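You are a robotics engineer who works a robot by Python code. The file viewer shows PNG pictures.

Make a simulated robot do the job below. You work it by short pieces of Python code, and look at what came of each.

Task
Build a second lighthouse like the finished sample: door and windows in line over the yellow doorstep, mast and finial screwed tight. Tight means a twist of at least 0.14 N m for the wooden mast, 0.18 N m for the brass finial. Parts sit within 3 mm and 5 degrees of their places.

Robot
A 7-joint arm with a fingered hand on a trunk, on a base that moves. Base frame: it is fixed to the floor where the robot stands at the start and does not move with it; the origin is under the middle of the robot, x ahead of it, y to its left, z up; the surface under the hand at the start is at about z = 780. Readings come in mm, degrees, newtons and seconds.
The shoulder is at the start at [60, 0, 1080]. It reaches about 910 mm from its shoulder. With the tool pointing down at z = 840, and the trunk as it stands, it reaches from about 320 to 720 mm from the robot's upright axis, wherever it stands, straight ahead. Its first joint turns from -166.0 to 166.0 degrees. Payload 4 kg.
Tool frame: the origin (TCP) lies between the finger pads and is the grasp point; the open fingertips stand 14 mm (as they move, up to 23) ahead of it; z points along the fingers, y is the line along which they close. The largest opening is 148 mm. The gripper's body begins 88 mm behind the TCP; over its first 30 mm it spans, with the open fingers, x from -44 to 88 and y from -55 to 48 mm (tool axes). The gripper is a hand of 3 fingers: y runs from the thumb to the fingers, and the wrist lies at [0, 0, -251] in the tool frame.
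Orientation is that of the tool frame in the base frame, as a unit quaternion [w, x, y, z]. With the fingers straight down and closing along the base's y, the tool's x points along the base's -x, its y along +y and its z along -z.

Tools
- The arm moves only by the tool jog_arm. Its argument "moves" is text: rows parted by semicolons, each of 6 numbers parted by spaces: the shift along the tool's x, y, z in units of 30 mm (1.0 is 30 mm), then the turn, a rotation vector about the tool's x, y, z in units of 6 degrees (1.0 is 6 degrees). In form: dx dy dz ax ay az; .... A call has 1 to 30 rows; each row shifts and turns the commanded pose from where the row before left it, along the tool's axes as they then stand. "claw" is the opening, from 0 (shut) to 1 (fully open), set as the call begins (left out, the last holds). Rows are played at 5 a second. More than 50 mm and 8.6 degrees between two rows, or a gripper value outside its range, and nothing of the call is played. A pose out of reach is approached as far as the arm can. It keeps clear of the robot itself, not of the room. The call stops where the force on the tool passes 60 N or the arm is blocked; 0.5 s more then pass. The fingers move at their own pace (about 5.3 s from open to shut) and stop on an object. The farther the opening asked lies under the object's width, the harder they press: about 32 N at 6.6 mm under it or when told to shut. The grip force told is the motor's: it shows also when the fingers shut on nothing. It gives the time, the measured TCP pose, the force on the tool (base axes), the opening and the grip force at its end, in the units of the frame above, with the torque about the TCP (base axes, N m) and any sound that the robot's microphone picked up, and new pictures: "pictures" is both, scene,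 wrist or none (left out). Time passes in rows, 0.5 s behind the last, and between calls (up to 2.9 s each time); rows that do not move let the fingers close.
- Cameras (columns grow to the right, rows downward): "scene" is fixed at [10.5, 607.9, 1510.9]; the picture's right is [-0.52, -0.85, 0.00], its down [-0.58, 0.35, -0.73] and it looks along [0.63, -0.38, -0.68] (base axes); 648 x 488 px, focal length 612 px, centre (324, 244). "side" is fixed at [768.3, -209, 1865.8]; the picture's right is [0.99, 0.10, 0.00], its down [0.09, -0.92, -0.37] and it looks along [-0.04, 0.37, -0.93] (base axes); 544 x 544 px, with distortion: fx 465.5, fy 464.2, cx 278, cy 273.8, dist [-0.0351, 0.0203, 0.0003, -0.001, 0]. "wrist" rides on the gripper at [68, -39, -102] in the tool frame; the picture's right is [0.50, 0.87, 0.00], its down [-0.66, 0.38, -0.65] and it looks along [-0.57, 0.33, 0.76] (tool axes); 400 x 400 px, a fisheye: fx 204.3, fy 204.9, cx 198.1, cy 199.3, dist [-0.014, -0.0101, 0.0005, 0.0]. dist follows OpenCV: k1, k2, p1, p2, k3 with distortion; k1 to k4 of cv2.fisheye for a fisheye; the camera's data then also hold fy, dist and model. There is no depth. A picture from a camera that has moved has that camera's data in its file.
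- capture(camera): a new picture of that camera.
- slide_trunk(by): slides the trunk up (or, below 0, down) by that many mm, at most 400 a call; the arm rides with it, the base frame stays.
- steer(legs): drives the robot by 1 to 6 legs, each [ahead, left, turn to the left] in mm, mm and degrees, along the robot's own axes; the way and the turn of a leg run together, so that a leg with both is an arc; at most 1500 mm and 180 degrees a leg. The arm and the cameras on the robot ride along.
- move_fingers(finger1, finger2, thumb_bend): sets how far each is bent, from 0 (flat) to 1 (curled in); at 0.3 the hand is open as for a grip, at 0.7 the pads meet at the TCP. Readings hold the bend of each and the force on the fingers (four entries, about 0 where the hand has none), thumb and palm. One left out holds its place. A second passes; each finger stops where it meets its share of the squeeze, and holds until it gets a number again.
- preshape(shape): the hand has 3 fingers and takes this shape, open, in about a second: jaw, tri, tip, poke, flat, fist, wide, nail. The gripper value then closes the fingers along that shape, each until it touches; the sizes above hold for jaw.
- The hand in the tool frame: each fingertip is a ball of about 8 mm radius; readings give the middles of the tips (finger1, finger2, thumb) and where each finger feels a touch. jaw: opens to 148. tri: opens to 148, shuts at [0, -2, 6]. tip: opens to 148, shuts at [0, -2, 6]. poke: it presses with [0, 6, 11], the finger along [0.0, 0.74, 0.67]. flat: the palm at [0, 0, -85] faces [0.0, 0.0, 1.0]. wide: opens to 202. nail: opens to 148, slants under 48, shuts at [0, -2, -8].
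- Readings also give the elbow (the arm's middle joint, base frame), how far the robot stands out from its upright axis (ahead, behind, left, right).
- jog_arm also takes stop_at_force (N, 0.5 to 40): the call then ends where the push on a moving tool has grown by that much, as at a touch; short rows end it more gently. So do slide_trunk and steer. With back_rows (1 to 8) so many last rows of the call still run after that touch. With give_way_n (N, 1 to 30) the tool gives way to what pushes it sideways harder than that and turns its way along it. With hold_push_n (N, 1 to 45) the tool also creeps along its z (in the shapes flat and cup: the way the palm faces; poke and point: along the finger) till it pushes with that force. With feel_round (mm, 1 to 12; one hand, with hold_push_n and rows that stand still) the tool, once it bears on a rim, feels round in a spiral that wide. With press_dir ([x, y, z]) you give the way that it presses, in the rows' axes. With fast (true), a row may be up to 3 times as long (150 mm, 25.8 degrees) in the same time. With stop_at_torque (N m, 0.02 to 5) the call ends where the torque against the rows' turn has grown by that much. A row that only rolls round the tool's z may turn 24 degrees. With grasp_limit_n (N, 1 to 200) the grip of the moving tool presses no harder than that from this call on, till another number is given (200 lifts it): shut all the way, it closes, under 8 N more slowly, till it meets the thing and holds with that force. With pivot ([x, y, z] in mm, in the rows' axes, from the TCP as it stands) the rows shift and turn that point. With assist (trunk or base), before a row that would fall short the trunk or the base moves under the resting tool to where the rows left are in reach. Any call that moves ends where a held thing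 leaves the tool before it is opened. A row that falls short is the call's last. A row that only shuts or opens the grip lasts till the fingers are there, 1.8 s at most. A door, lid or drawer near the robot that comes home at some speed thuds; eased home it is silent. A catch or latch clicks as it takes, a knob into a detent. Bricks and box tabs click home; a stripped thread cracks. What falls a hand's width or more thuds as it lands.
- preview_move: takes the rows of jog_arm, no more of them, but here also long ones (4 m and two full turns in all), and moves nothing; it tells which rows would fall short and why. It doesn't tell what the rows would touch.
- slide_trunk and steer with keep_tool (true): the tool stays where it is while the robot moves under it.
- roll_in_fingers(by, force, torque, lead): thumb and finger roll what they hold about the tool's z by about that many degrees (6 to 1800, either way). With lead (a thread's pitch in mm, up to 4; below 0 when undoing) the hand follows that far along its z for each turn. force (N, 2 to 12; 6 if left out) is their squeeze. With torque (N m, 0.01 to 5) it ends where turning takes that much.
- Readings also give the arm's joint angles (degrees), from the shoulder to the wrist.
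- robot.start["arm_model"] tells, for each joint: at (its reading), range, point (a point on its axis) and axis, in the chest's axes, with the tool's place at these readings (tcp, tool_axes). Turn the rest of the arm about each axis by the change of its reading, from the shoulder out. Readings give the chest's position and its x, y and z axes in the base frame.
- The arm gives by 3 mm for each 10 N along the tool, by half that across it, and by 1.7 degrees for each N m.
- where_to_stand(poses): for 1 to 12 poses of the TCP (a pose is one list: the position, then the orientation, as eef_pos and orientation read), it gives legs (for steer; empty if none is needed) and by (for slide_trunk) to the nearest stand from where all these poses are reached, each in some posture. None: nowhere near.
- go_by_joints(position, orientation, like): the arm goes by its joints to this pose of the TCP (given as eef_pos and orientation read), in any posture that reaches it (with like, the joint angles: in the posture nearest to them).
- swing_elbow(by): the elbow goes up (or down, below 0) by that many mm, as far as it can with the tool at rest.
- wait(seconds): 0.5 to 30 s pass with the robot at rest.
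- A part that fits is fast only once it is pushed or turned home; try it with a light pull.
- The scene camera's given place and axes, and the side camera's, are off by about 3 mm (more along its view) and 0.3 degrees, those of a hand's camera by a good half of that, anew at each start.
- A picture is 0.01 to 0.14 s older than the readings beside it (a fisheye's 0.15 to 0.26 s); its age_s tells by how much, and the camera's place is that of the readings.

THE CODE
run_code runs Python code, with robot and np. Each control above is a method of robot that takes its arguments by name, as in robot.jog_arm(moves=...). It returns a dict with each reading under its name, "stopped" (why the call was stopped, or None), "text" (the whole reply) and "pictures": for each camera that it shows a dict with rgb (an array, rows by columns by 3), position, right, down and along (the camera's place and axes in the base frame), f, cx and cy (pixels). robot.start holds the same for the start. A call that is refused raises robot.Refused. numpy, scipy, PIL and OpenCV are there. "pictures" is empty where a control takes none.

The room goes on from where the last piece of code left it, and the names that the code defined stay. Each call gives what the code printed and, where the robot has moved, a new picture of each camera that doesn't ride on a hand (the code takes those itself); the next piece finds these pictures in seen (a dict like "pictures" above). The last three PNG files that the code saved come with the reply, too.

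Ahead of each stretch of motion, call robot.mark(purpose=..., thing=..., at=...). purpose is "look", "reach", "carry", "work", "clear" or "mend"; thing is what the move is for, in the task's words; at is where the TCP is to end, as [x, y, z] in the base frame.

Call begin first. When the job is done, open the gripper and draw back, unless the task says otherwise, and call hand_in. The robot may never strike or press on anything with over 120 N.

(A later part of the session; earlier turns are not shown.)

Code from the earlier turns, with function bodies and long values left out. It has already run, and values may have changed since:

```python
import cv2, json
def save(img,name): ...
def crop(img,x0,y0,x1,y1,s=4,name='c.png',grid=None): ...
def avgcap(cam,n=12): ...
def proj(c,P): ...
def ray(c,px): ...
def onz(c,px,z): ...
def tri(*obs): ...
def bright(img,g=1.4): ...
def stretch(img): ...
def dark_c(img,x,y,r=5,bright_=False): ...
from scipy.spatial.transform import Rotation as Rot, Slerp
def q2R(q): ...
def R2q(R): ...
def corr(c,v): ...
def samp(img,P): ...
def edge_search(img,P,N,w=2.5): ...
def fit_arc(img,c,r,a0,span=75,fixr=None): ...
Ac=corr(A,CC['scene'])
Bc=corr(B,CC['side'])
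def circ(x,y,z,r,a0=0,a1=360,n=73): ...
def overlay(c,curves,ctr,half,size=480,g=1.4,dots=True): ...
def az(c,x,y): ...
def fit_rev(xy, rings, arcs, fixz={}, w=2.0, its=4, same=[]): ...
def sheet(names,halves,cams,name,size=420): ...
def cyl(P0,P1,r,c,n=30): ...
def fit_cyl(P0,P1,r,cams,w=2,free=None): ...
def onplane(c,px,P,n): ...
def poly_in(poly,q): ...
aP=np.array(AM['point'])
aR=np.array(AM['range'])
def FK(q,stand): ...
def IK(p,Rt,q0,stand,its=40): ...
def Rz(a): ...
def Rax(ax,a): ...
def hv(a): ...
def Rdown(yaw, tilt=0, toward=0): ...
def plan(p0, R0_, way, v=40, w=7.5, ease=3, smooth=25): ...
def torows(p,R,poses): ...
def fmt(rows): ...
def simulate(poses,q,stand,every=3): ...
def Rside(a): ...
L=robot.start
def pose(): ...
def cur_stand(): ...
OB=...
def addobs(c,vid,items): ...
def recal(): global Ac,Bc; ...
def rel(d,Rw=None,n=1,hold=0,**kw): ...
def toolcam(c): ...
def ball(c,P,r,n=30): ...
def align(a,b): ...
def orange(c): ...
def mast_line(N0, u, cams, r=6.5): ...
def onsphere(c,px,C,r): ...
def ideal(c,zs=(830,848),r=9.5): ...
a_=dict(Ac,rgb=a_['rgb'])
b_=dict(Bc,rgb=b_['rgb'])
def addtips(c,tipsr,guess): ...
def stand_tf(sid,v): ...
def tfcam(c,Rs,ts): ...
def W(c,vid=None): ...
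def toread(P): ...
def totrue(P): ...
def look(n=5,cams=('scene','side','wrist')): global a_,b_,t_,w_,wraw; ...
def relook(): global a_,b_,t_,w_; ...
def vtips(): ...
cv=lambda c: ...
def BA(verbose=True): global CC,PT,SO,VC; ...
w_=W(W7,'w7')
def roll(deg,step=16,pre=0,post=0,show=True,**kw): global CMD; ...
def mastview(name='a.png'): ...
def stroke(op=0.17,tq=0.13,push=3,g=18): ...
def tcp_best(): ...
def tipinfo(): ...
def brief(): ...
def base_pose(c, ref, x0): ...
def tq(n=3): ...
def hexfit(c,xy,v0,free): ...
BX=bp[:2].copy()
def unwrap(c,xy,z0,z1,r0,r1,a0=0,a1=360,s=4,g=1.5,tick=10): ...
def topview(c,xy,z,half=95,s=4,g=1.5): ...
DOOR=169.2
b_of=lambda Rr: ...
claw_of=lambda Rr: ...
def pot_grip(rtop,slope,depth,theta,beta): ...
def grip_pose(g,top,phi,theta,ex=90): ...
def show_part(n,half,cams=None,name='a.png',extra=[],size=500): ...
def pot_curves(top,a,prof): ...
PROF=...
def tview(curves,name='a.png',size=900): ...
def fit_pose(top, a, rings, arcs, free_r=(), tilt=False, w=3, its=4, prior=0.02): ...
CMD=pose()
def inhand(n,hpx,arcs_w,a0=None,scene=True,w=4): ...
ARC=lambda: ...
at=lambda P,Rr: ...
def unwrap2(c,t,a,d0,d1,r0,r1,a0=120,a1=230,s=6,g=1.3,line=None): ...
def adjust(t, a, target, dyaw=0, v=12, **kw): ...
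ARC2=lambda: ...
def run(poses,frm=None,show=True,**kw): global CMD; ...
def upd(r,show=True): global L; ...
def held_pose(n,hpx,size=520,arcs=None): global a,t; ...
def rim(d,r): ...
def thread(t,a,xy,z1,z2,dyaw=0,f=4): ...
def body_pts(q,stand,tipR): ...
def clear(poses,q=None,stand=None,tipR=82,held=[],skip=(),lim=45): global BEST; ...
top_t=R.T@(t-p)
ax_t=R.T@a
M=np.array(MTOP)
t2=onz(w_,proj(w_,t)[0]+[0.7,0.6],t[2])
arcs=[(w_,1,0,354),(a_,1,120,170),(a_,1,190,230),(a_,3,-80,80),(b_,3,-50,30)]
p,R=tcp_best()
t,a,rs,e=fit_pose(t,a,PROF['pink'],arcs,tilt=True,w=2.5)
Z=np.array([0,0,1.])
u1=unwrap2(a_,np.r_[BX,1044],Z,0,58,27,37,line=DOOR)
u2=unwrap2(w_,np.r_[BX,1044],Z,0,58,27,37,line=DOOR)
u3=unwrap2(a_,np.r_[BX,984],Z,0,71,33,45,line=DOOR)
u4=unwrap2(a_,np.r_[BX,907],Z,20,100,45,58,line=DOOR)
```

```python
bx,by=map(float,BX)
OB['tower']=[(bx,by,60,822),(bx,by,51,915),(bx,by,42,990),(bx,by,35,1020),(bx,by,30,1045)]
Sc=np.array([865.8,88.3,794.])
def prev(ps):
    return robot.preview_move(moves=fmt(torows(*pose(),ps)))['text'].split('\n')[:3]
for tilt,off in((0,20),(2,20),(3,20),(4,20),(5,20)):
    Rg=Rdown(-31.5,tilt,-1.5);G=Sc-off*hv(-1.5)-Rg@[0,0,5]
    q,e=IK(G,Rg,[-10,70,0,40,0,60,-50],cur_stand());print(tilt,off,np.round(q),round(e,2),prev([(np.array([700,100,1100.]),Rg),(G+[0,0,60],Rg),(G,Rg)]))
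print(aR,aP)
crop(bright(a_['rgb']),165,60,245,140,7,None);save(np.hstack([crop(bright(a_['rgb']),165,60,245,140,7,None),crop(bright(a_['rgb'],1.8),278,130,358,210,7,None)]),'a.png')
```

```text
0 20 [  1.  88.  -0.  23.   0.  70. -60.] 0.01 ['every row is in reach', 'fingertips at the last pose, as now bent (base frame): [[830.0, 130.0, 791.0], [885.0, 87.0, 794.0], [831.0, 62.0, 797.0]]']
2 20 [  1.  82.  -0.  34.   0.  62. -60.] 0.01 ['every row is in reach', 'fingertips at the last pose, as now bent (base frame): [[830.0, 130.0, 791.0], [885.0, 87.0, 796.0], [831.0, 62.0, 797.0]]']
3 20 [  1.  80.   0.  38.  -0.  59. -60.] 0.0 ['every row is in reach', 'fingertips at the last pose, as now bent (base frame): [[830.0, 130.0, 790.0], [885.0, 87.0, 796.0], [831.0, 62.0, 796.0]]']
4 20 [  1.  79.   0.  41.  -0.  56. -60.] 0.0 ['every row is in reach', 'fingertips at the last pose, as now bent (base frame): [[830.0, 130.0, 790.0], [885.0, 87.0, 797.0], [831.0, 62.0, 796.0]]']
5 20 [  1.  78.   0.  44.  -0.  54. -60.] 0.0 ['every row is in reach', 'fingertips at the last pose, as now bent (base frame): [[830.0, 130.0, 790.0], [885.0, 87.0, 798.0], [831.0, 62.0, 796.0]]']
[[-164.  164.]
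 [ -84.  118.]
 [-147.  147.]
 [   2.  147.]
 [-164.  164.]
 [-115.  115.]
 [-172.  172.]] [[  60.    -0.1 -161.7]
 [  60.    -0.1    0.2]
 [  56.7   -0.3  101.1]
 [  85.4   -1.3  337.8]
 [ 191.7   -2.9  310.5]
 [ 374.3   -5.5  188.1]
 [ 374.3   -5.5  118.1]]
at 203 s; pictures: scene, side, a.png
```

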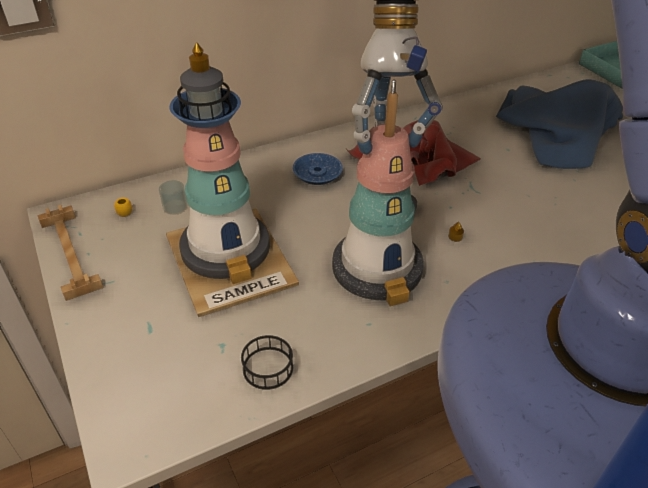

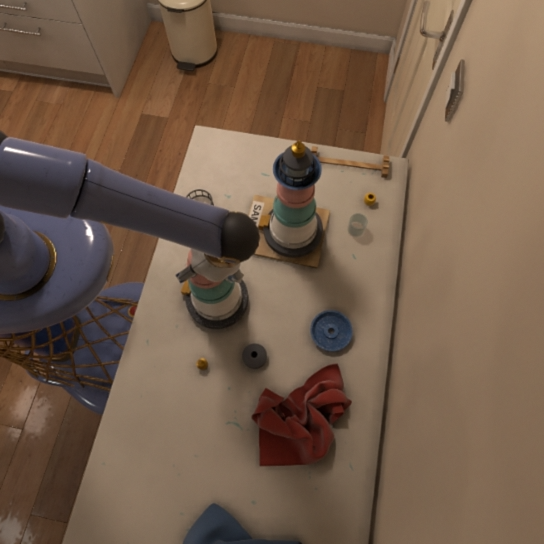

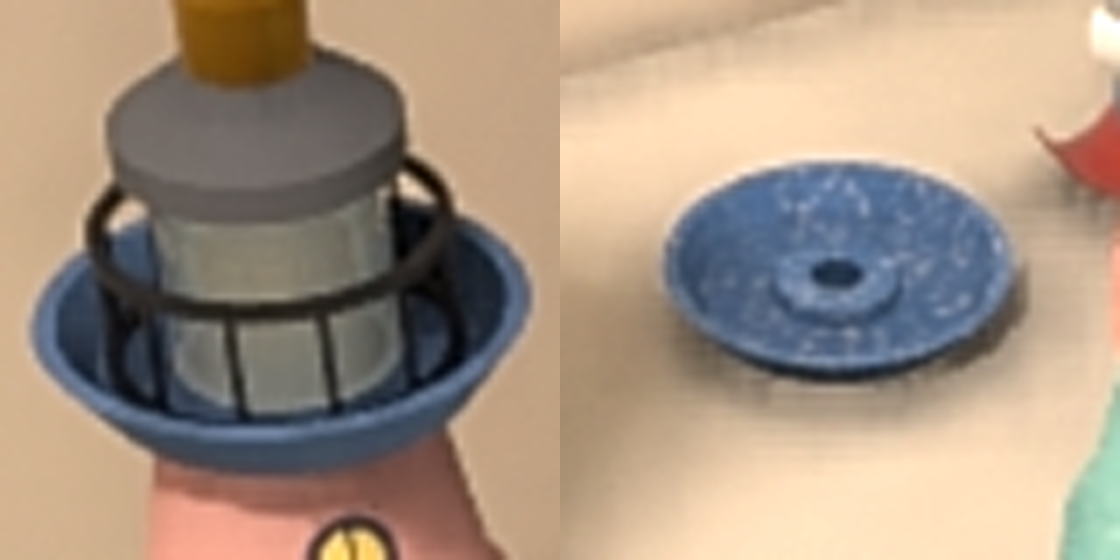

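```python
p0,R0c=CMD
for yaw in(-31.5,-151.5):
  for tilt,off in((2,20),(3,20),(3,28)):
    Rg=Rdown(yaw,tilt,-1.5);G=Sc+[0,0,2]-off*hv(-1.5)-Rg@[0,0,5]
    Rm=Slerp([0,1],Rot.from_matrix([R0c,Rg]))
    way=[(p0+[8,-2,70],R0c),(p0+[70,-15,140],Rm(.1).as_matrix()),((780,90,1080),Rm(.55).as_matrix()),(G+[0,0,70],Rg),(G,Rg)]
    ps=plan(p0,R0c,way,v=35,w=7.5)
    print(yaw,tilt,off);q=clear(ps[:4],tipR=55,lim=25);q=clear(ps[4:],q=q,tipR=85,lim=35);print(FK(q,cur_stand())[2][3])
```

```text
-31.5 2 20
rows 4 ikerr 0.0 qend [ 14.  28.  16.  85.   4.  86. -41.] qmin [ 14.  28.  16.  85.   3.  75. -42.] qmax [ 15.  31.  16.  95.   4.  86. -41.] {'mast/fing': (14, 0), 'mast/cam': (24, 0), 'mast/hand': (18, 0), 'tower/fing': (4, 0)}
rows 17 ikerr 0.0 qend [  5.  82.  12.  34. -13.  62. -56.] qmin [  5.  30.  12.  34. -13.  62. -56.] qmax [ 14.  82.  16.  77.   3.  99. -40.] {'table/fing': (5, 16), 'saucer/fing': (9, 16), 'cloth/fing': (1, 14), 'mast/upper': (21, 16), 'mast/fore': (12, 16)}
[ 529.804   84.452 1159.176]
-31.5 3 20
rows 4 ikerr 0.0 qend [ 14.  28.  16.  85.   4.  86. -41.] qmin [ 14.  28.  16.  85.   3.  75. -42.] qmax [ 15.  31.  16.  95.   4.  86. -41.] {'mast/fing': (14, 0), 'mast/cam': (24, 0), 'mast/hand': (18, 0), 'tower/fing': (4, 0)}
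rows 17 ikerr 0.0 qend [  5.  81.  12.  38. -14.  59. -56.] qmin [  5.  30.  12.  38. -14.  59. -56.] qmax [ 14.  81.  16.  77.   3.  99. -40.] {'table/fing': (4, 16), 'saucer/fing': (9, 16), 'cloth/fing': (1, 14), 'mast/upper': (28, 16), 'mast/fore': (17, 16)}
[ 529.217   82.406 1169.339]
-31.5 3 28
rows 4 ikerr 0.0 qend [ 14.  28.  16.  85.   4.  86. -41.] qmin [ 14.  28.  16.  85.   3.  75. -42.] qmax [ 15.  31.  16.  95.   4.  86. -41.] {'mast/fing': (14, 0), 'mast/cam': (24, 0), 'mast/hand': (18, 0), 'tower/fing': (4, 0)}
rows 17 ikerr 0.0 qend [  6.  78.  12.  43. -14.  57. -55.] qmin [  6.  30.  12.  41. -14.  57. -55.] qmax [ 14.  78.  16.  77.   3.  99. -40.] {'table/fing': (4, 16), 'saucer/fing': (1, 16), 'cloth/fing': (2, 14), 'mast/fore': (26, 16)}
[ 527.738   79.505 1184.689]
-151.5 2 20
rows 4 ikerr 0.0 qend [ 14.  28.  16.  85.   4.  86. -39.] qmin [ 14.  28.  16.  85.   3.  75. -42.] qmax [ 15.  31.  16.  95.   4.  86. -39.] {'mast/fing': (14, 0), 'mast/cam': (24, 0), 'mast/hand': (18, 0), 'tower/fing': (4, 0)}
rows 19 ikerr 0.0 qend [-1. 82. -9. 34. 10. 62. 57.] qmin [ -2.  30.  -9.  34.   4.  62. -36.] qmax [14. 82. 15. 77. 10. 98. 57.] {'table/fing': (5, 18), 'saucer/fing': (9, 18), 'cloth/fing': (1, 16), 'mast/upper': (8, 18), 'mast/fore': (-7, 18)}
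[ 530.499  106.833 1159.695]
-151.5 3 20
rows 4 ikerr 0.0 qend [ 14.  28.  16.  85.   4.  86. -39.] qmin [ 14.  28.  16.  85.   3.  75. -42.] qmax [ 15.  31.  16.  95.   4.  86. -39.] {'mast/fing': (14, 0), 'mast/cam': (24, 0), 'mast/hand': (18, 0), 'tower/fing': (4, 0)}
rows 19 ikerr 0.0 qend [-2. 80. -9. 38. 10. 59. 57.] qmin [ -2.  30.  -9.  38.   4.  59. -36.] qmax [14. 80. 15. 77. 10. 98. 57.] {'table/fing': (4, 18), 'saucer/fing': (9, 18), 'cloth/fing': (1, 16), 'mast/upper': (14, 18), 'mast/fore': (-2, 18)}
[ 530.026  108.638 1169.921]
-151.5 3 28
rows 4 ikerr 0.0 qend [ 14.  28.  16.  85.   4.  86. -39.] qmin [ 14.  28.  16.  85.   3.  75. -42.] qmax [ 15.  31.  16.  95.   4.  86. -39.] {'mast/fing': (14, 0), 'mast/cam': (24, 0), 'mast/hand': (18, 0), 'tower/fing': (4, 0)}
rows 19 ikerr 0.0 qend [-2. 78. -9. 43. 11. 56. 56.] qmin [ -2.  30.  -9.  43.   4.  56. -36.] qmax [14. 78. 15. 77. 11. 98. 56.] {'table/fing': (4, 18), 'saucer/fing': (1, 18), 'cloth/fing': (2, 16), 'mast/upper': (24, 18), 'mast/fore': (7, 18)}
[ 528.706  111.071 1185.372]
at 203 s; pictures: none, as the robot has not moved
```

```python
for yaw in(70,80):
  for tilt,off in((2,20),(3,22)):
    Rg=Rdown(yaw,tilt,-1.5);G=Sc+[0,0,2]-off*hv(yaw-90)-Rg@[0,0,5]
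    Rm=Slerp([0,1],Rot.from_matrix([R0c,Rg]))
    way=[(p0+[8,-2,70],R0c),(p0+[70,-15,140],Rm(.1).as_matrix()),((780,90,1080),Rm(.55).as_matrix()),(G+[0,0,70],Rg),(G,Rg)]
    ps=plan(p0,R0c,way,v=35,w=7.5)
    print(yaw,tilt,off);q=clear(ps[:4],tipR=55,lim=0);q=clear(ps[4:],q=q,tipR=85,lim=55);print(FK(q,cur_stand())[2][3])
im=topview(b_,(830,20),790,half=170,s=2,g=1.3)
for k in range(-150,151,50):
    cv2.line(im,((k+170)*2,0),((k+170)*2,680),(0,255,0),1);cv2.putText(im,str(830+k),((k+170)*2+2,12),0,.4,(0,0,255))
    cv2.line(im,(0,(170-k)*2),(680,(170-k)*2),(0,255,0),1);cv2.putText(im,str(20+k),(2,(170-k)*2-2),0,.4,(0,0,255))
save(im,'a.png')
```

```text
70 2 20
rows 4 ikerr 0.0 qend [ 14.  29.  16.  85.   3.  87. -42.] qmin [ 14.  28.  16.  85.   3.  75. -42.] qmax [ 15.  31.  16.  95.   4.  87. -41.] {}
rows 21 ikerr 0.0 qend [   8.   84.   28.   33.  -31.   65. -152.] qmin [   7.   31.   17.   31.  -31.   65. -152.] qmax [ 14.  84.  28.  76.   1. 103. -45.] {'table/fing': (4, 20), 'saucer/fing': (8, 20), 'cloth/fing': (28, 17), 'cloth/cam': (50, 20), 'mast/upper': (27, 20), 'mast/fore': (19, 20)}
[ 528.996   72.917 1150.843]
70 3 22
rows 4 ikerr 0.0 qend [ 14.  28.  16.  85.   3.  87. -42.] qmin [ 14.  28.  16.  85.   3.  75. -42.] qmax [ 15.  31.  16.  95.   4.  87. -41.] {}
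rows 21 ikerr 0.0 qend [   9.   82.   28.   38.  -32.   61. -151.] qmin [   7.   31.   17.   33.  -32.   61. -151.] qmax [ 14.  82.  29.  76.   1. 103. -45.] {'table/fing': (3, 20), 'saucer/fing': (7, 20), 'cloth/fing': (29, 17), 'cloth/cam': (50, 20), 'mast/upper': (37, 20), 'mast/fore': (28, 20)}
[ 527.932   66.075 1163.999]
80 2 20
rows 4 ikerr 0.0 qend [ 14.  29.  16.  84.   3.  87. -42.] qmin [ 14.  28.  16.  84.   3.  75. -42.] qmax [ 15.  31.  16.  95.   4.  87. -41.] {}
rows 22 ikerr 0.0 qend [   9.   84.   29.   34.  -32.   65. -162.] qmin [   6.   31.   17.   30.  -32.   65. -162.] qmax [ 14.  84.  30.  75.   1. 104. -45.] {'table/fing': (4, 21), 'saucer/fing': (8, 21), 'cloth/fing': (13, 21), 'cloth/cam': (52, 21), 'mast/upper': (31, 21), 'mast/fore': (24, 21)}
[ 528.553   68.793 1152.081]
80 3 22
rows 4 ikerr 0.0 qend [ 14.  29.  16.  84.   3.  87. -42.] qmin [ 14.  28.  16.  84.   3.  75. -42.] qmax [ 15.  31.  16.  95.   4.  87. -41.] {}
rows 22 ikerr 0.0 qend [  10.   82.   29.   39.  -33.   61. -160.] qmin [   7.   31.   17.   32.  -33.   61. -160.] qmax [ 14.  82.  30.  75.   1. 103. -45.] {'table/fing': (3, 21), 'saucer/fing': (7, 21), 'cloth/fing': (13, 19), 'cloth/cam': (52, 21), 'mast/upper': (41, 21), 'mast/fore': (33, 21)}
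[ 527.32    61.53  1164.787]
at 203 s; pictures: a.png
```

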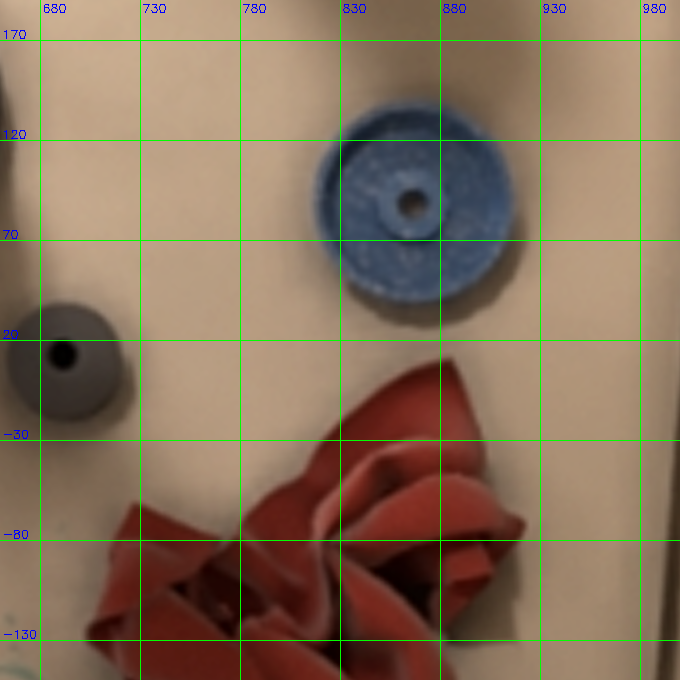

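```python
Rg=Rdown(72,2.5,-10);G=Sc+[0,0,1.5]-20*hv(-18)-Rg@[0,0,5]
robot.mark(purpose='clear',thing='pink pot',at=[float(x) for x in p0+[8,-2,70]])
upd(robot.move_fingers(finger1=0.44,finger2=0.48,thumb_bend=0.47))
Rm=Slerp([0,1],Rot.from_matrix([R0c,Rg]))
way=[(p0+[8,-2,70],R0c),(p0+[70,-15,140],Rm(.1).as_matrix()),((770,90,1080),Rm(.55).as_matrix()),(G+[-8,0,60],Rg)]
ps=plan(p0,R0c,way,v=38,w=8,ease=2)
assert max(L['finger forces'])<1
r=run(ps[:3],frm=CMD)
robot.mark(purpose='reach',thing='saucer',at=[float(x) for x in G])
if not r['stopped']: r=run(ps[3:],frm=CMD,claw=1)
look()
save(np.hstack([overlay(c,[circ(*Sc[:2],798,50),circ(*Sc[:2],791.5,7.5),circ(*Sc[:2],791.5,18),circ(*Sc[:2],781,40)],Sc,h,520) for c,h in((a_,60),(b_,45),(w_,110))]),'b.png')
```

```text
t 204.0 stop  | p [593.2, 128.5, 1028.4] F [-0.1, -0.2, 0.0] T [0.0, -0.02, 0.01] open 78.4 grip 0.0 
  bend [0.44, 0.48, 0.46] ff [0.0, 0.1, 0.1, 0.0, 0.0, 0.1] tips [[49.5, 28.7, 5.8], [-42.0, 24.2, 6.5], [-0.5, -51.4, 4.0]] 
  q [14.4, 31.0, 15.6, 96.0, 3.2, 73.2, -41.8] {'mean force': [-0.01, -0.23, -0.2]}
t 205.1 stop  | p [605.2, 126.3, 1099.0] F [0.1, 0.1, 0.4] T [-0.01, 0.03, 0.0] open 78.1 grip 0.1 
  bend [0.44, 0.48, 0.46] ff [0.0, 0.1, 0.0, 0.1, 0.0, 0.1] tips [[49.2, 28.3, 6.5], [-42.0, 24.2, 6.5], [-0.3, -50.9, 5.8]] 
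  q [14.4, 27.6, 16.0, 87.8, 3.6, 84.3, -41.2] {}
  err [-0.281  0.674  0.285] [-0.235 -0.397 -0.404]
t 209.2 stop  | p [838.5, 91.9, 861.0] F [-0.1, 0.6, 0.3] T [-0.02, 0.0, -0.01] open 147.5 grip 0.0 
  bend [0.3, 0.3, 0.3] ff [0.0, 0.0, 0.0, 0.0, 0.0, 0.1] tips [[70.4, 40.1, 6.5], [-71.7, 40.4, 6.0], [0.1, -82.0, 6.6]] 
  q [11.4, 73.4, 28.6, 46.2, -31.4, 63.3, -150.6] {}
  err [-0.064 -2.618  0.505] [-0.059 -0.167 -0.232]
at 209 s; pictures: scene, side, b.png
```

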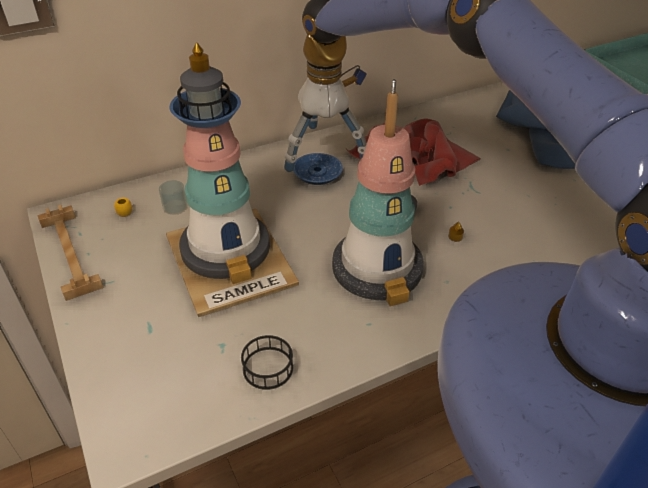

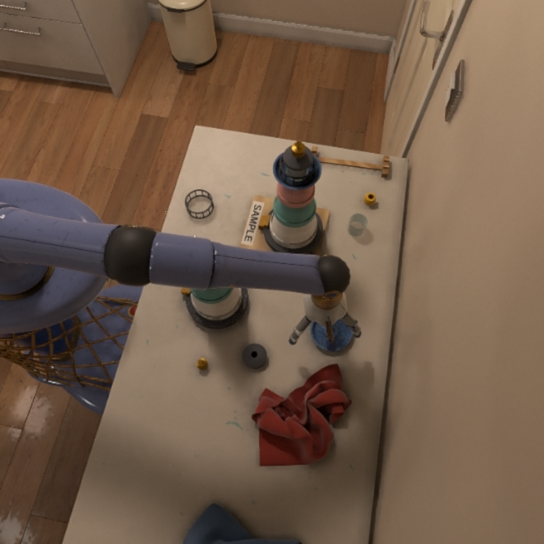

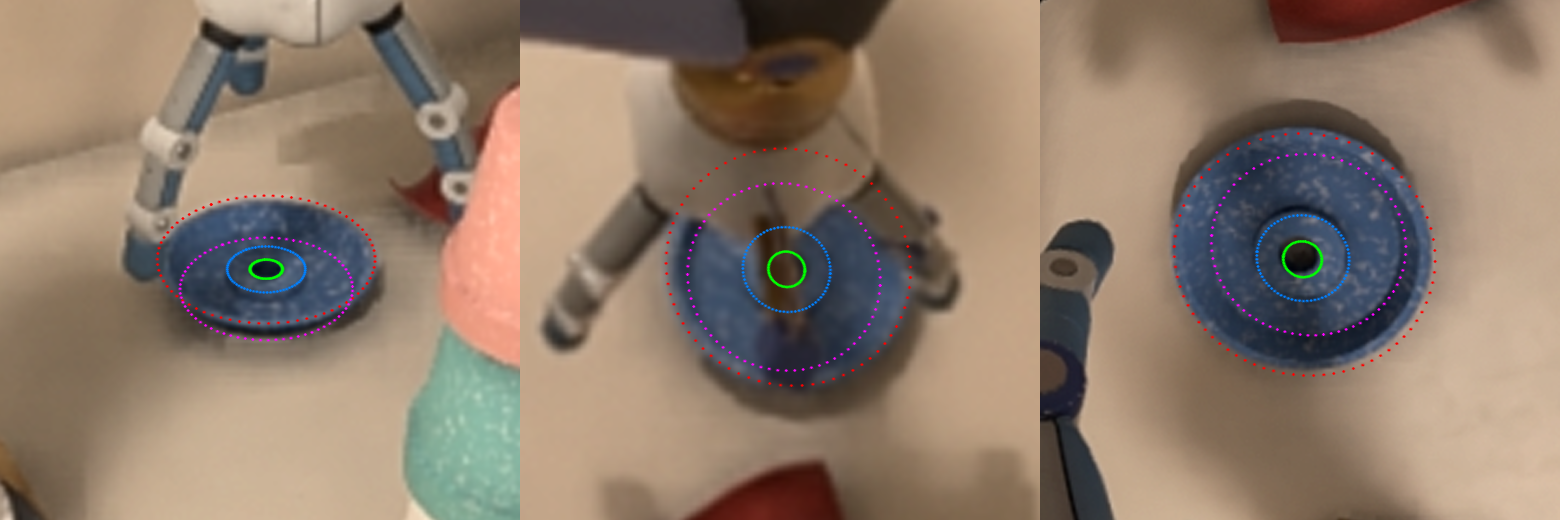

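```python
xy,rs,e=fit_rev(Sc[:2],[(795.5,49.5),(791.5,7.5)],[(w_,0,0,354),(w_,1,0,354),(a_,0,60,300),(a_,1,0,354),(Bc,0,60,300),(Ac,0,60,300)],w=2.5);print(xy,rs,e)
save(np.hstack([overlay(c,[circ(*xy,*rs[0]),circ(*xy,*rs[1]),circ(*xy,rs[1][0],18),circ(*xy,781,38)],Sc,h,520,g=1.8) for c,h in((a_,35),(Bc,30),(w_,70))]),'b.png')
print(tcp_best()[0],CMD[0])
ps=plan(*CMD,[(G,Rg)],v=10);q=clear(ps,tipR=85,lim=40)
S,_,_=body_pts(np.array(L['joint angles']),cur_stand(),82)
cv=lambda c:[ball(c,s[0],s[1]) for s in S if s[2] in('upper','fore')][::3]+[circ(*M,3)]
save(np.hstack([overlay(c,cv(c),[585,100,1150],h,700) for c,h in((a_,130),(b_,130))]),'a.png')
```

```text
[867.593  87.414] [[794.575  50.501]
 [789.807   7.703]] 0.3361285218113198
[839.04   92.269 860.666] [838.564  94.518 860.495]
rows 10 ikerr 0.0 qend [   9.   84.   28.   35.  -32.   63. -153.] qmin [   9.   74.   28.   35.  -32.   63. -153.] qmax [  11.   84.   29.   45.  -31.   64. -151.] {'table/fing': (3, 9), 'saucer/fing': (8, 9), 'cloth/fing': (25, 9), 'mast/upper': (30, 9), 'mast/fore': (22, 9)}
at 209 s; pictures: b.png, a.png
```

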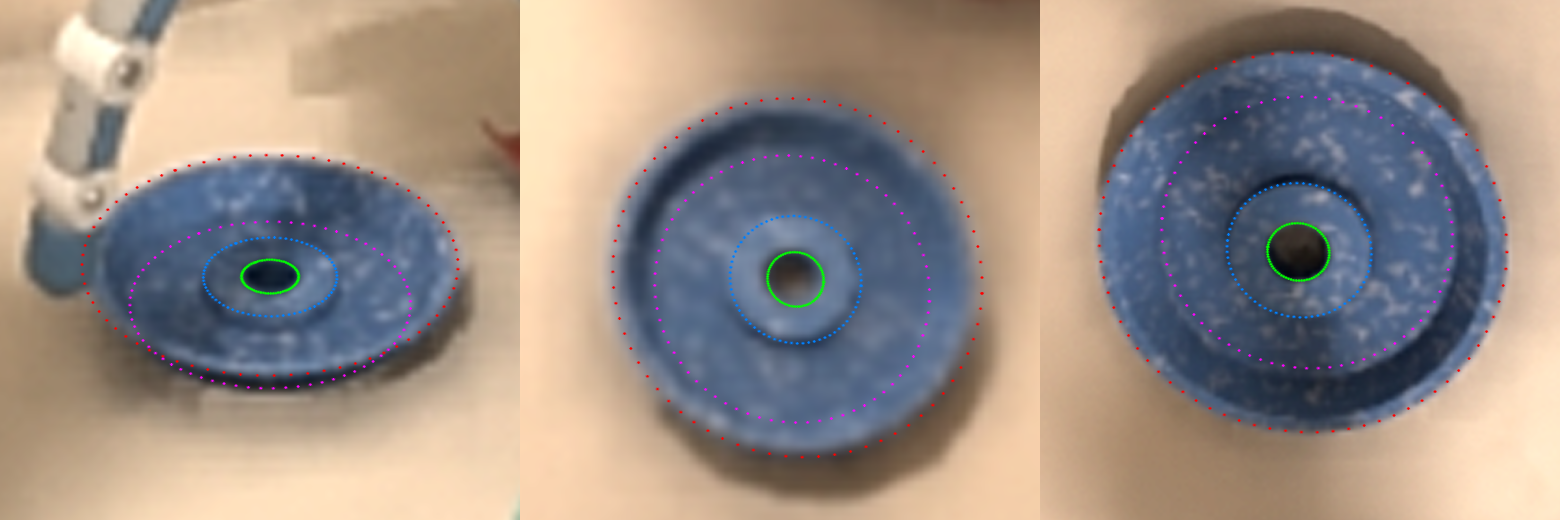

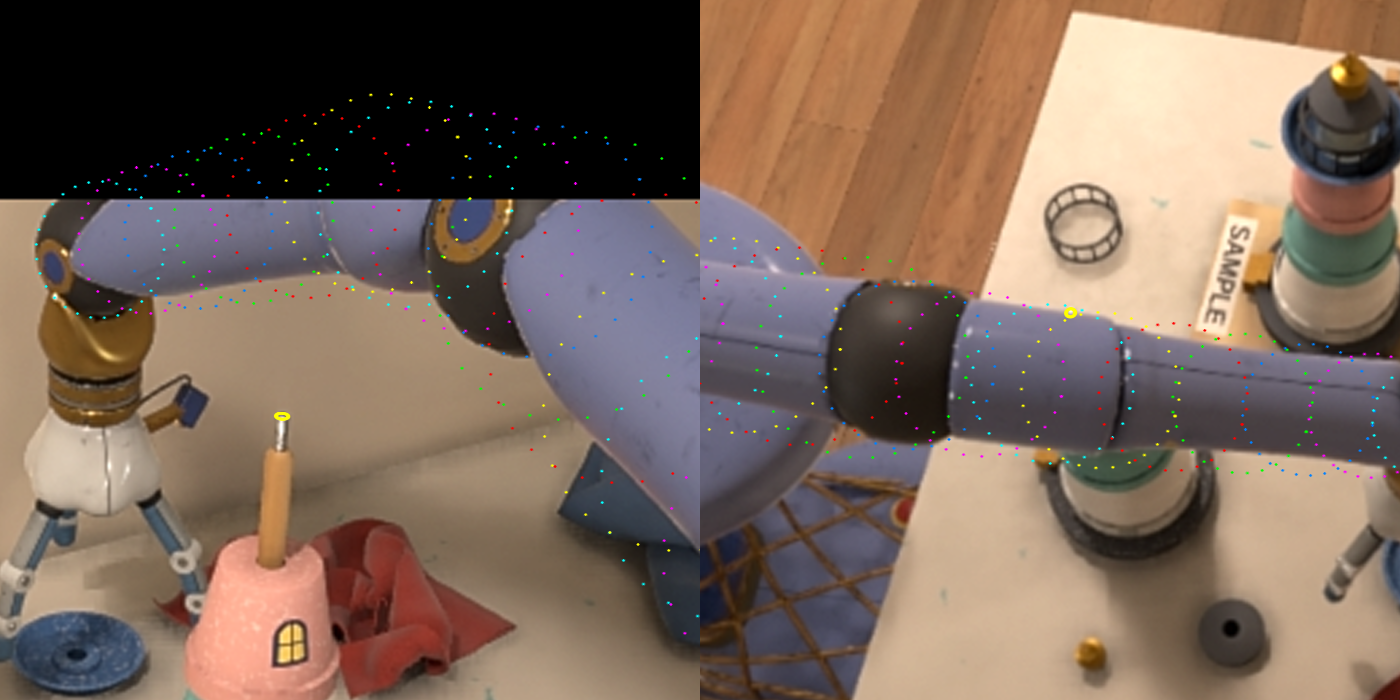

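```python
Sc=np.array([867.4,87.5,792.6]);Rg=Rdown(72,2.2,-10);G=Sc-21*hv(-18)-Rg@[0,0,5]
robot.mark(purpose='reach',thing='saucer',at=[float(x) for x in G])
CMD=pose()
ps=plan(*CMD,[(G+[0,0,22],Rg),(G,Rg)],v=6,ease=0,smooth=5);q=clear(ps,tipR=85,lim=30)
r=run(ps,frm=CMD,stop_at_force=4)
look();p,R=tcp_best();print(p,G,[p+R@(84.5*hv(k)+[0,0,5]) for k in(30,150,270)])
save(np.hstack([overlay(c,[circ(*xy,*rs[0])]+[ball(c,p+R@(84.5*hv(k)+[0,0,5]),8) for k in(30,150,270)],Sc,h,520,g=1.6) for c,h in((a_,60),(b_,50),(w_,200))]),'b.png')
```

```text
rows 11 ikerr 0.0 qend [   8.   85.   28.   33.  -32.   64. -154.] qmin [   8.   75.   28.   33.  -32.   64. -154.] qmax [  11.   85.   29.   45.  -31.   65. -151.] {'table/fing': (1, 10), 'saucer/fing': (7, 10), 'cloth/fing': (24, 1), 'mast/upper': (26, 10), 'mast/fore': (19, 10)}
t 212.2 stop  | p [846.8, 95.4, 797.4] F [0.8, -0.2, -0.4] T [-0.01, 0.02, 0.0] open 147.5 grip 0.0 
  bend [0.3, 0.3, 0.3] ff [0.0, 0.1, 0.0, 0.1, 0.0, 0.0] tips [[70.4, 40.1, 6.5], [-71.7, 40.4, 6.0], [0.1, -82.0, 6.6]] 
  q [8.2, 84.7, 28.1, 32.9, -31.4, 64.3, -153.7] {}
  err [-0.439  1.377 -0.196] [ 0.031 -0.075 -0.231]
[847.671  95.94  797.599] [847.239  94.023 797.596] [array([784.819,  39.69 , 790.475]), array([830.738, 178.654, 791.522]), array([928.031,  69.4  , 795.81 ])]
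at 212 s; pictures: scene, side, b.png
```

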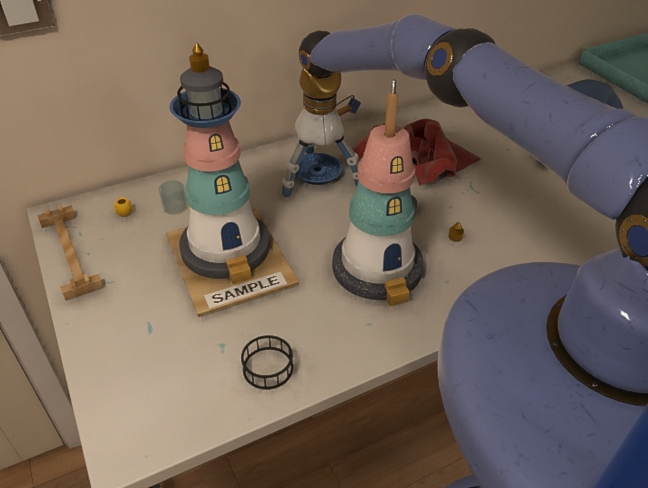

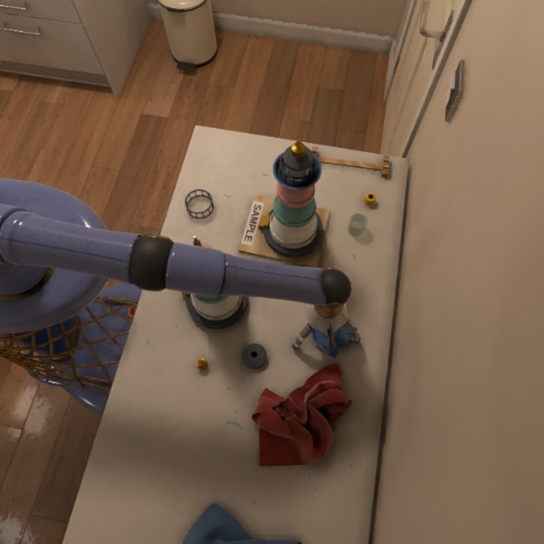

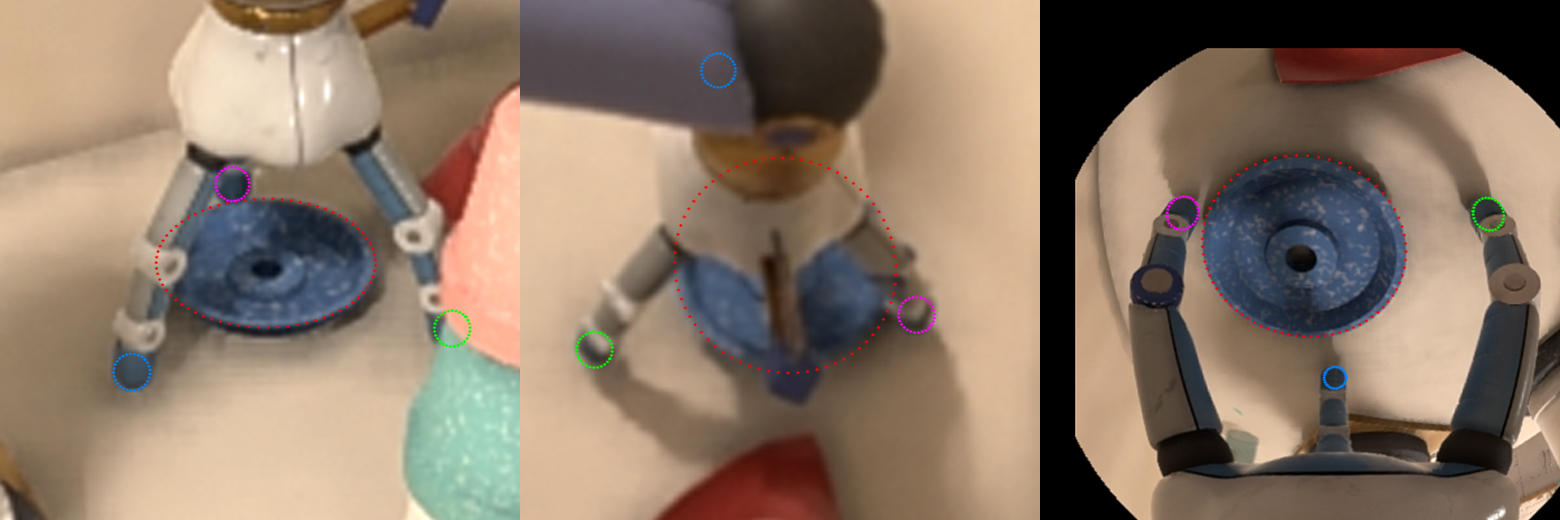

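```python
r=upd(robot.jog_arm(moves='0 0 0 0 0 0; 0 0 0 0 0 0; 0 0 0 0 0 0',claw=0.5,grasp_limit_n=8))
look();p,R=tcp_best()
save(np.hstack([overlay(c,[circ(*p[:2],*rs[0])],p,h,520,g=1.6) for c,h in((a_,60),(b_,50),(w_,170))]),'b.png')
```

```text
t 214.6 stop  | p [846.8, 95.4, 797.4] F [-0.6, 0.3, 0.1] T [-0.01, 0.02, 0.02] open 82.7 grip 8.3 
  bend [0.51, 0.53, 0.43] ff [7.9, 6.8, 0.0, 0.0, 9.9, 0.0] tips [[37.1, 22.9, 5.4], [-35.8, 21.4, 6.5], [-0.1, -61.1, 4.6]] 
  q [8.2, 84.7, 28.1, 33.0, -31.4, 64.2, -153.7] {'mean force': [-0.11, 0.06, -0.03], 'touch': [[33.6, 20.2, 3.6], [-31.3, 17.8, 2.6], [1.1, -55.8, 3.2]]}
at 215 s; pictures: scene, side, b.png
```

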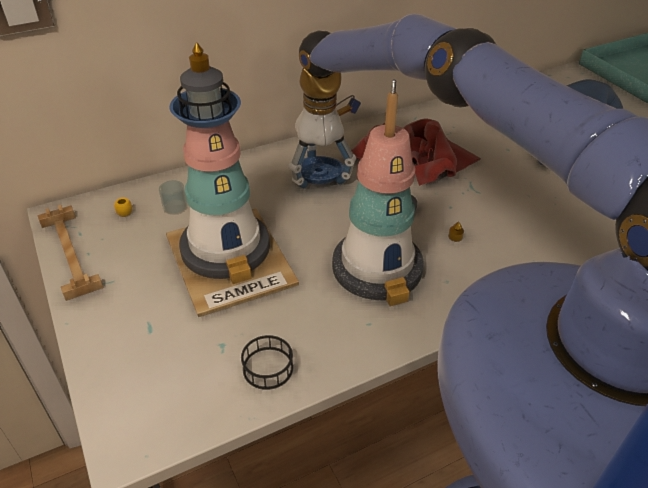

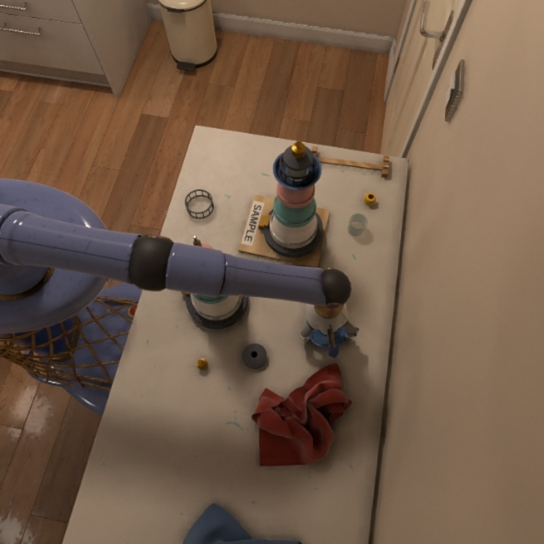

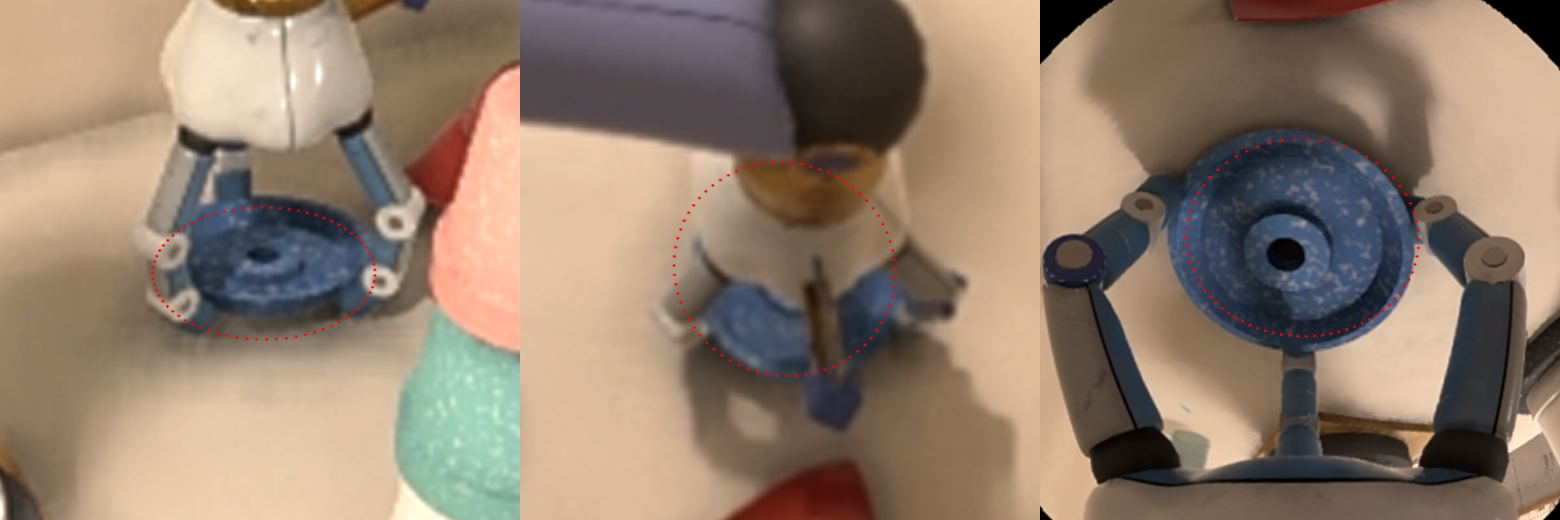

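```python
PROF['saucer']=[(0,7.6),(-4.8,50.3),(0,18),(9.2,38)]
hp=dark_c(w_['rgb'],*(proj(w_,p)[0]+np.array([1284-1300,254-260])/1.53),16);ha=dark_c(a_['rgb'],*(proj(a_,p)[0]+np.array([262-260,254-260])/4.33),5);th,e=tri((w_,hp),(a_,ha));print(th,e,hp)
arcs=[(w_,0,0,354),(w_,1,0,354),(a_,0,0,354),(a_,1,110,190),(a_,1,-30,40)]
t,a,rs,e=fit_pose(th,Z,PROF['saucer'],arcs,tilt=True,w=4);t,a,rs,e=fit_pose(t,a,PROF['saucer'],arcs,tilt=True,w=3);print(t,a,e)
save(np.hstack([overlay(c,pot_curves(t,a,PROF['saucer']),t,h,520,g=1.7) for c,h in((a_,45),(b_,40),(w_,110))]),'b.png')
top_t=R.T@(t-p);ax_t=R.T@a;print(top_t,ax_t)
for tp in L['touch']:
    x=p+R@np.array(tp)-t;print('depth',-x@a,'r',np.linalg.norm(x-(x@a)*a),np.degrees(np.arctan2(x[1],x[0])))
```

```text
[854.946  93.021 798.616] [array([ 0.13, -0.1 ]), array([-0.05, -0.02])] [189.918 179.06 ]
[854.59   93.002 798.841] [ 0.109 -0.088  0.99 ] 0.4531365236651268
[ 0.597 -7.545 -0.963] [ 0.042 -0.168 -0.985]
depth 7.769117709802985 r 42.65502409548287 -148.18018094351623
depth 9.128714402160545 r 39.86378576325487 109.98212438484812
depth -4.048650885409097 r 48.26763266096919 -18.866353193307575
at 215 s; pictures: b.png
```

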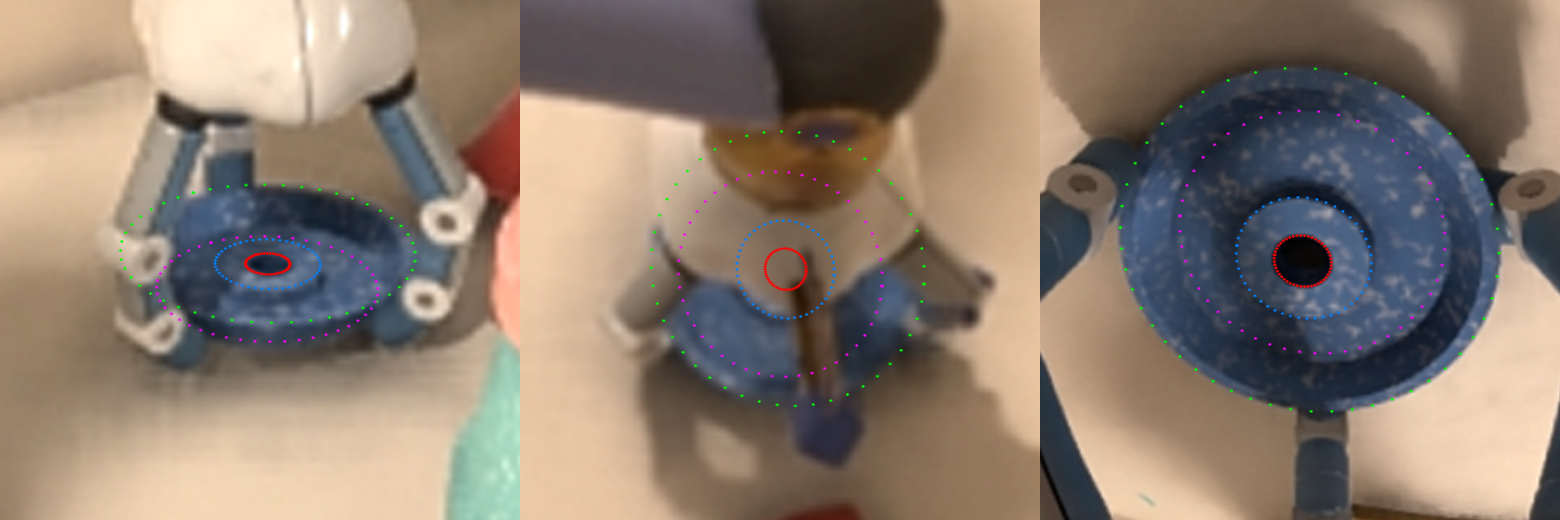

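```python
OB.pop('saucer',None)
Rv=align(a,Z)@CMD[1];Rp=Rz(-21)@Rv
way=[at(t+[-10,0,70],CMD[1]),at((770,105,1080),Rv),at((680,128,1172),Rz(-12)@Rv),at((*M[:2],1172),Rp),at((*M[:2],1144),Rp)]
ps=plan(*CMD,way,v=30,w=6,ease=4,smooth=15)
q=clear(ps,tipR=[43,43,61],held=rim(-4.8,50)+rim(9.2,38)+rim(9.2,10))
robot.mark(purpose='carry',thing='saucer',at=[float(x) for x in ps[-1][0]-[0,0,90]])
r=run(ps[:-3],frm=CMD)
look();p,R=tcp_best();t=p+R@top_t;a=R@ax_t;print(t,a)
save(np.hstack([overlay(c,pot_curves(t,a,PROF['saucer']),t,h,520,g=1.4) for c,h in((a_,60),(b_,50),(w_,110))]),'b.png')
```

```text
rows 23 ikerr 0.0 qend [  21.    4.   35.  110.  -13.   63. -122.] qmin [   9.    3.   28.   35.  -31.   61. -154.] qmax [  21.   84.   35.  110.  -12.   71. -122.] {'table/fing': (8, 0), 'table/held': (7, 0), 'cloth/fing': (41, 0), 'cloth/held': (39, 0), 'mast/upper': (30, 0), 'mast/fing': (32, 18), 'mast/fore': (22, 0), 'mast/held': (7, 22)}
t 218.2 stop stopped in row 17: the held thing left the tool; the commanded pose is | p [683.2, 132.7, 1158.8] F [0.6, -0.2, 0.8] T [-0.01, 0.01, 0.0] open 73.6 grip 0.1 
  bend [0.5, 0.5, 0.5] ff [0.0, 0.0, 0.0, 0.0, 0.1, 0.1] tips [[39.5, 21.5, 6.7], [-38.9, 22.1, 5.8], [-0.5, -44.1, 6.2]] 
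  q [19.6, 21.1, 35.4, 87.3, -21.7, 71.0, -131.9] {'heard': 'thud'}
[ 688.338  127.832 1161.209] [0.006 0.002 1.   ]
at 218 s; pictures: scene, side, b.png
```

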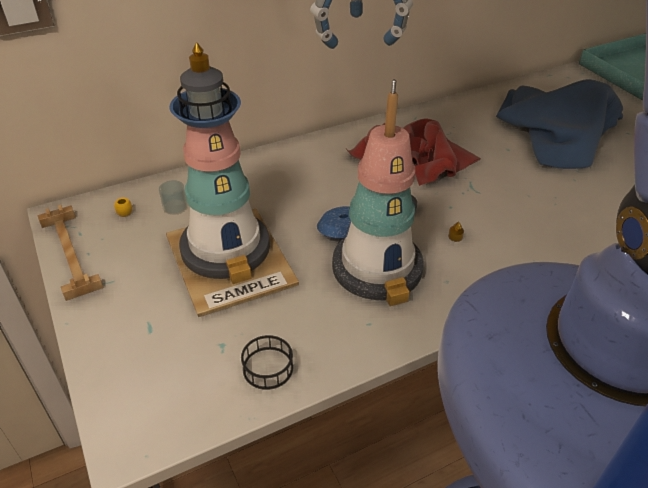

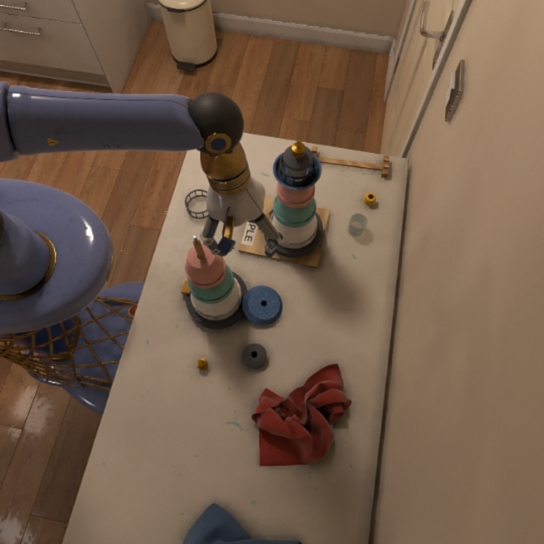

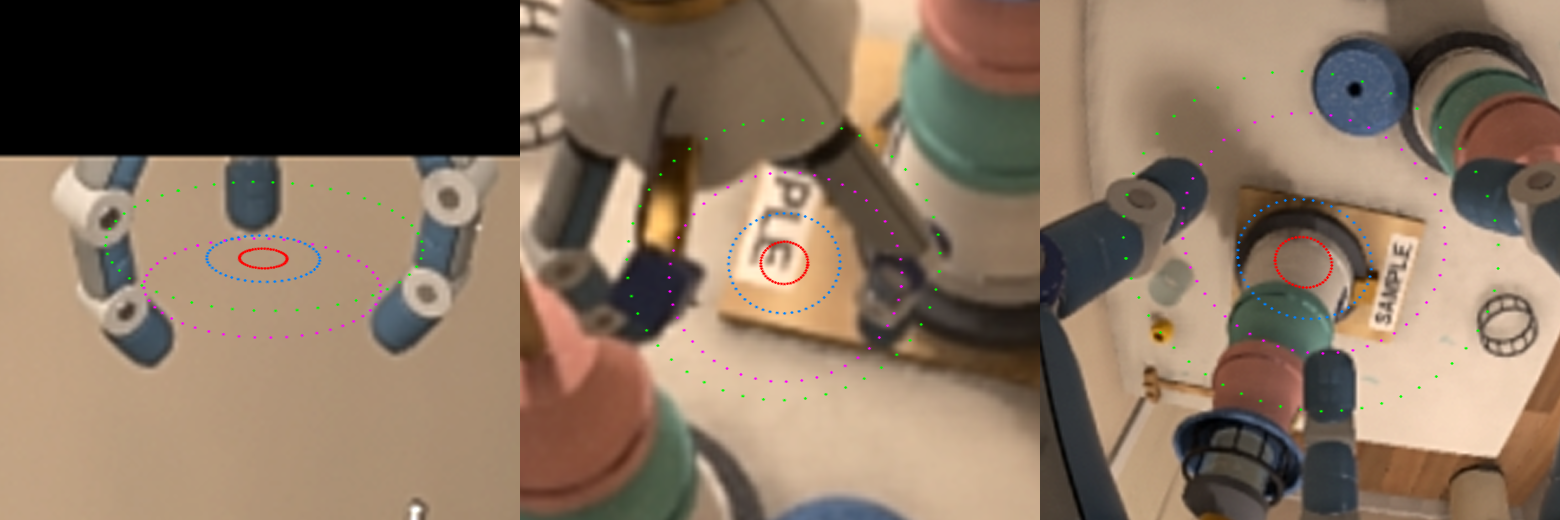

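```python
hb=dark_c(b_['rgb'],263,303,5);hw=dark_c(w_['rgb'],*proj(w_,onz(b_,hb,794.6))[0],7);th,e=tri((b_,hb),(w_,hw));print(th,e)
xy,rs,e=fit_rev(th[:2],[(781,50),(794.6,41),(794.6,7.6)],[(w_,0,0,354),(w_,2,0,354),(b_,0,-90,180),(b_,2,0,354),(a_,0,-80,20),(a_,1,180,270),(w_,1,0,354)],w=2.0,fixz={0:781});print(xy,rs,e)
save(np.hstack([overlay(c,[circ(*xy,*k,n=37) for k in rs],np.r_[xy,790],h,520,g=1.8) for c,h in((a_,35),(b_,30),(w_,30))]),'b.png')
save(np.hstack([overlay(c,[],np.r_[xy,790],h,520,g=2) for c,h in((a_,35),(b_,30),(w_,30))]),'c.png')
def gridview(c,ctr,z,half=300,s=1.6,g=1.3,step=50):
    im=topview(c,ctr,z,half=half,s=s,g=g);n=im.shape[0];o=im.copy()
    for X in range(int((ctr[0]-half)//step+1)*step,int(ctr[0]+half),step):
        u=int((X-ctr[0]+half)*s);cv2.line(o,(u,0),(u,n),(0,255,0),1);cv2.putText(im,str(X),(u+2,12),0,.4,(0,0,255))
    for Y in range(int((ctr[1]-half)//step+1)*step,int(ctr[1]+half),step):
        u=int((ctr[1]+half-Y)*s);cv2.line(o,(0,u),(n,u),(0,255,0),1);cv2.putText(im,str(Y),(2,u-2),0,.4,(0,0,255))
    return cv2.addWeighted(im,.8,o,.2,0)
save(gridview(b_,(600,0),782,half=380,s=1.4),'a.png')
print(proj(a_,M),dark_c(a_['rgb'],*proj(a_,M)[0],3,True))
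```

```text
[699.275 133.373 807.506] [array([-0.45,  0.25]), array([-0.47,  0.27])]
[699.28  134.479] [[781.     47.301]
 [797.351  40.104]
 [803.784   6.779]] 0.48336232463151824
[[393.287  80.076]] [393.136  83.049]
at 218 s; pictures: b.png, c.png, a.png
```

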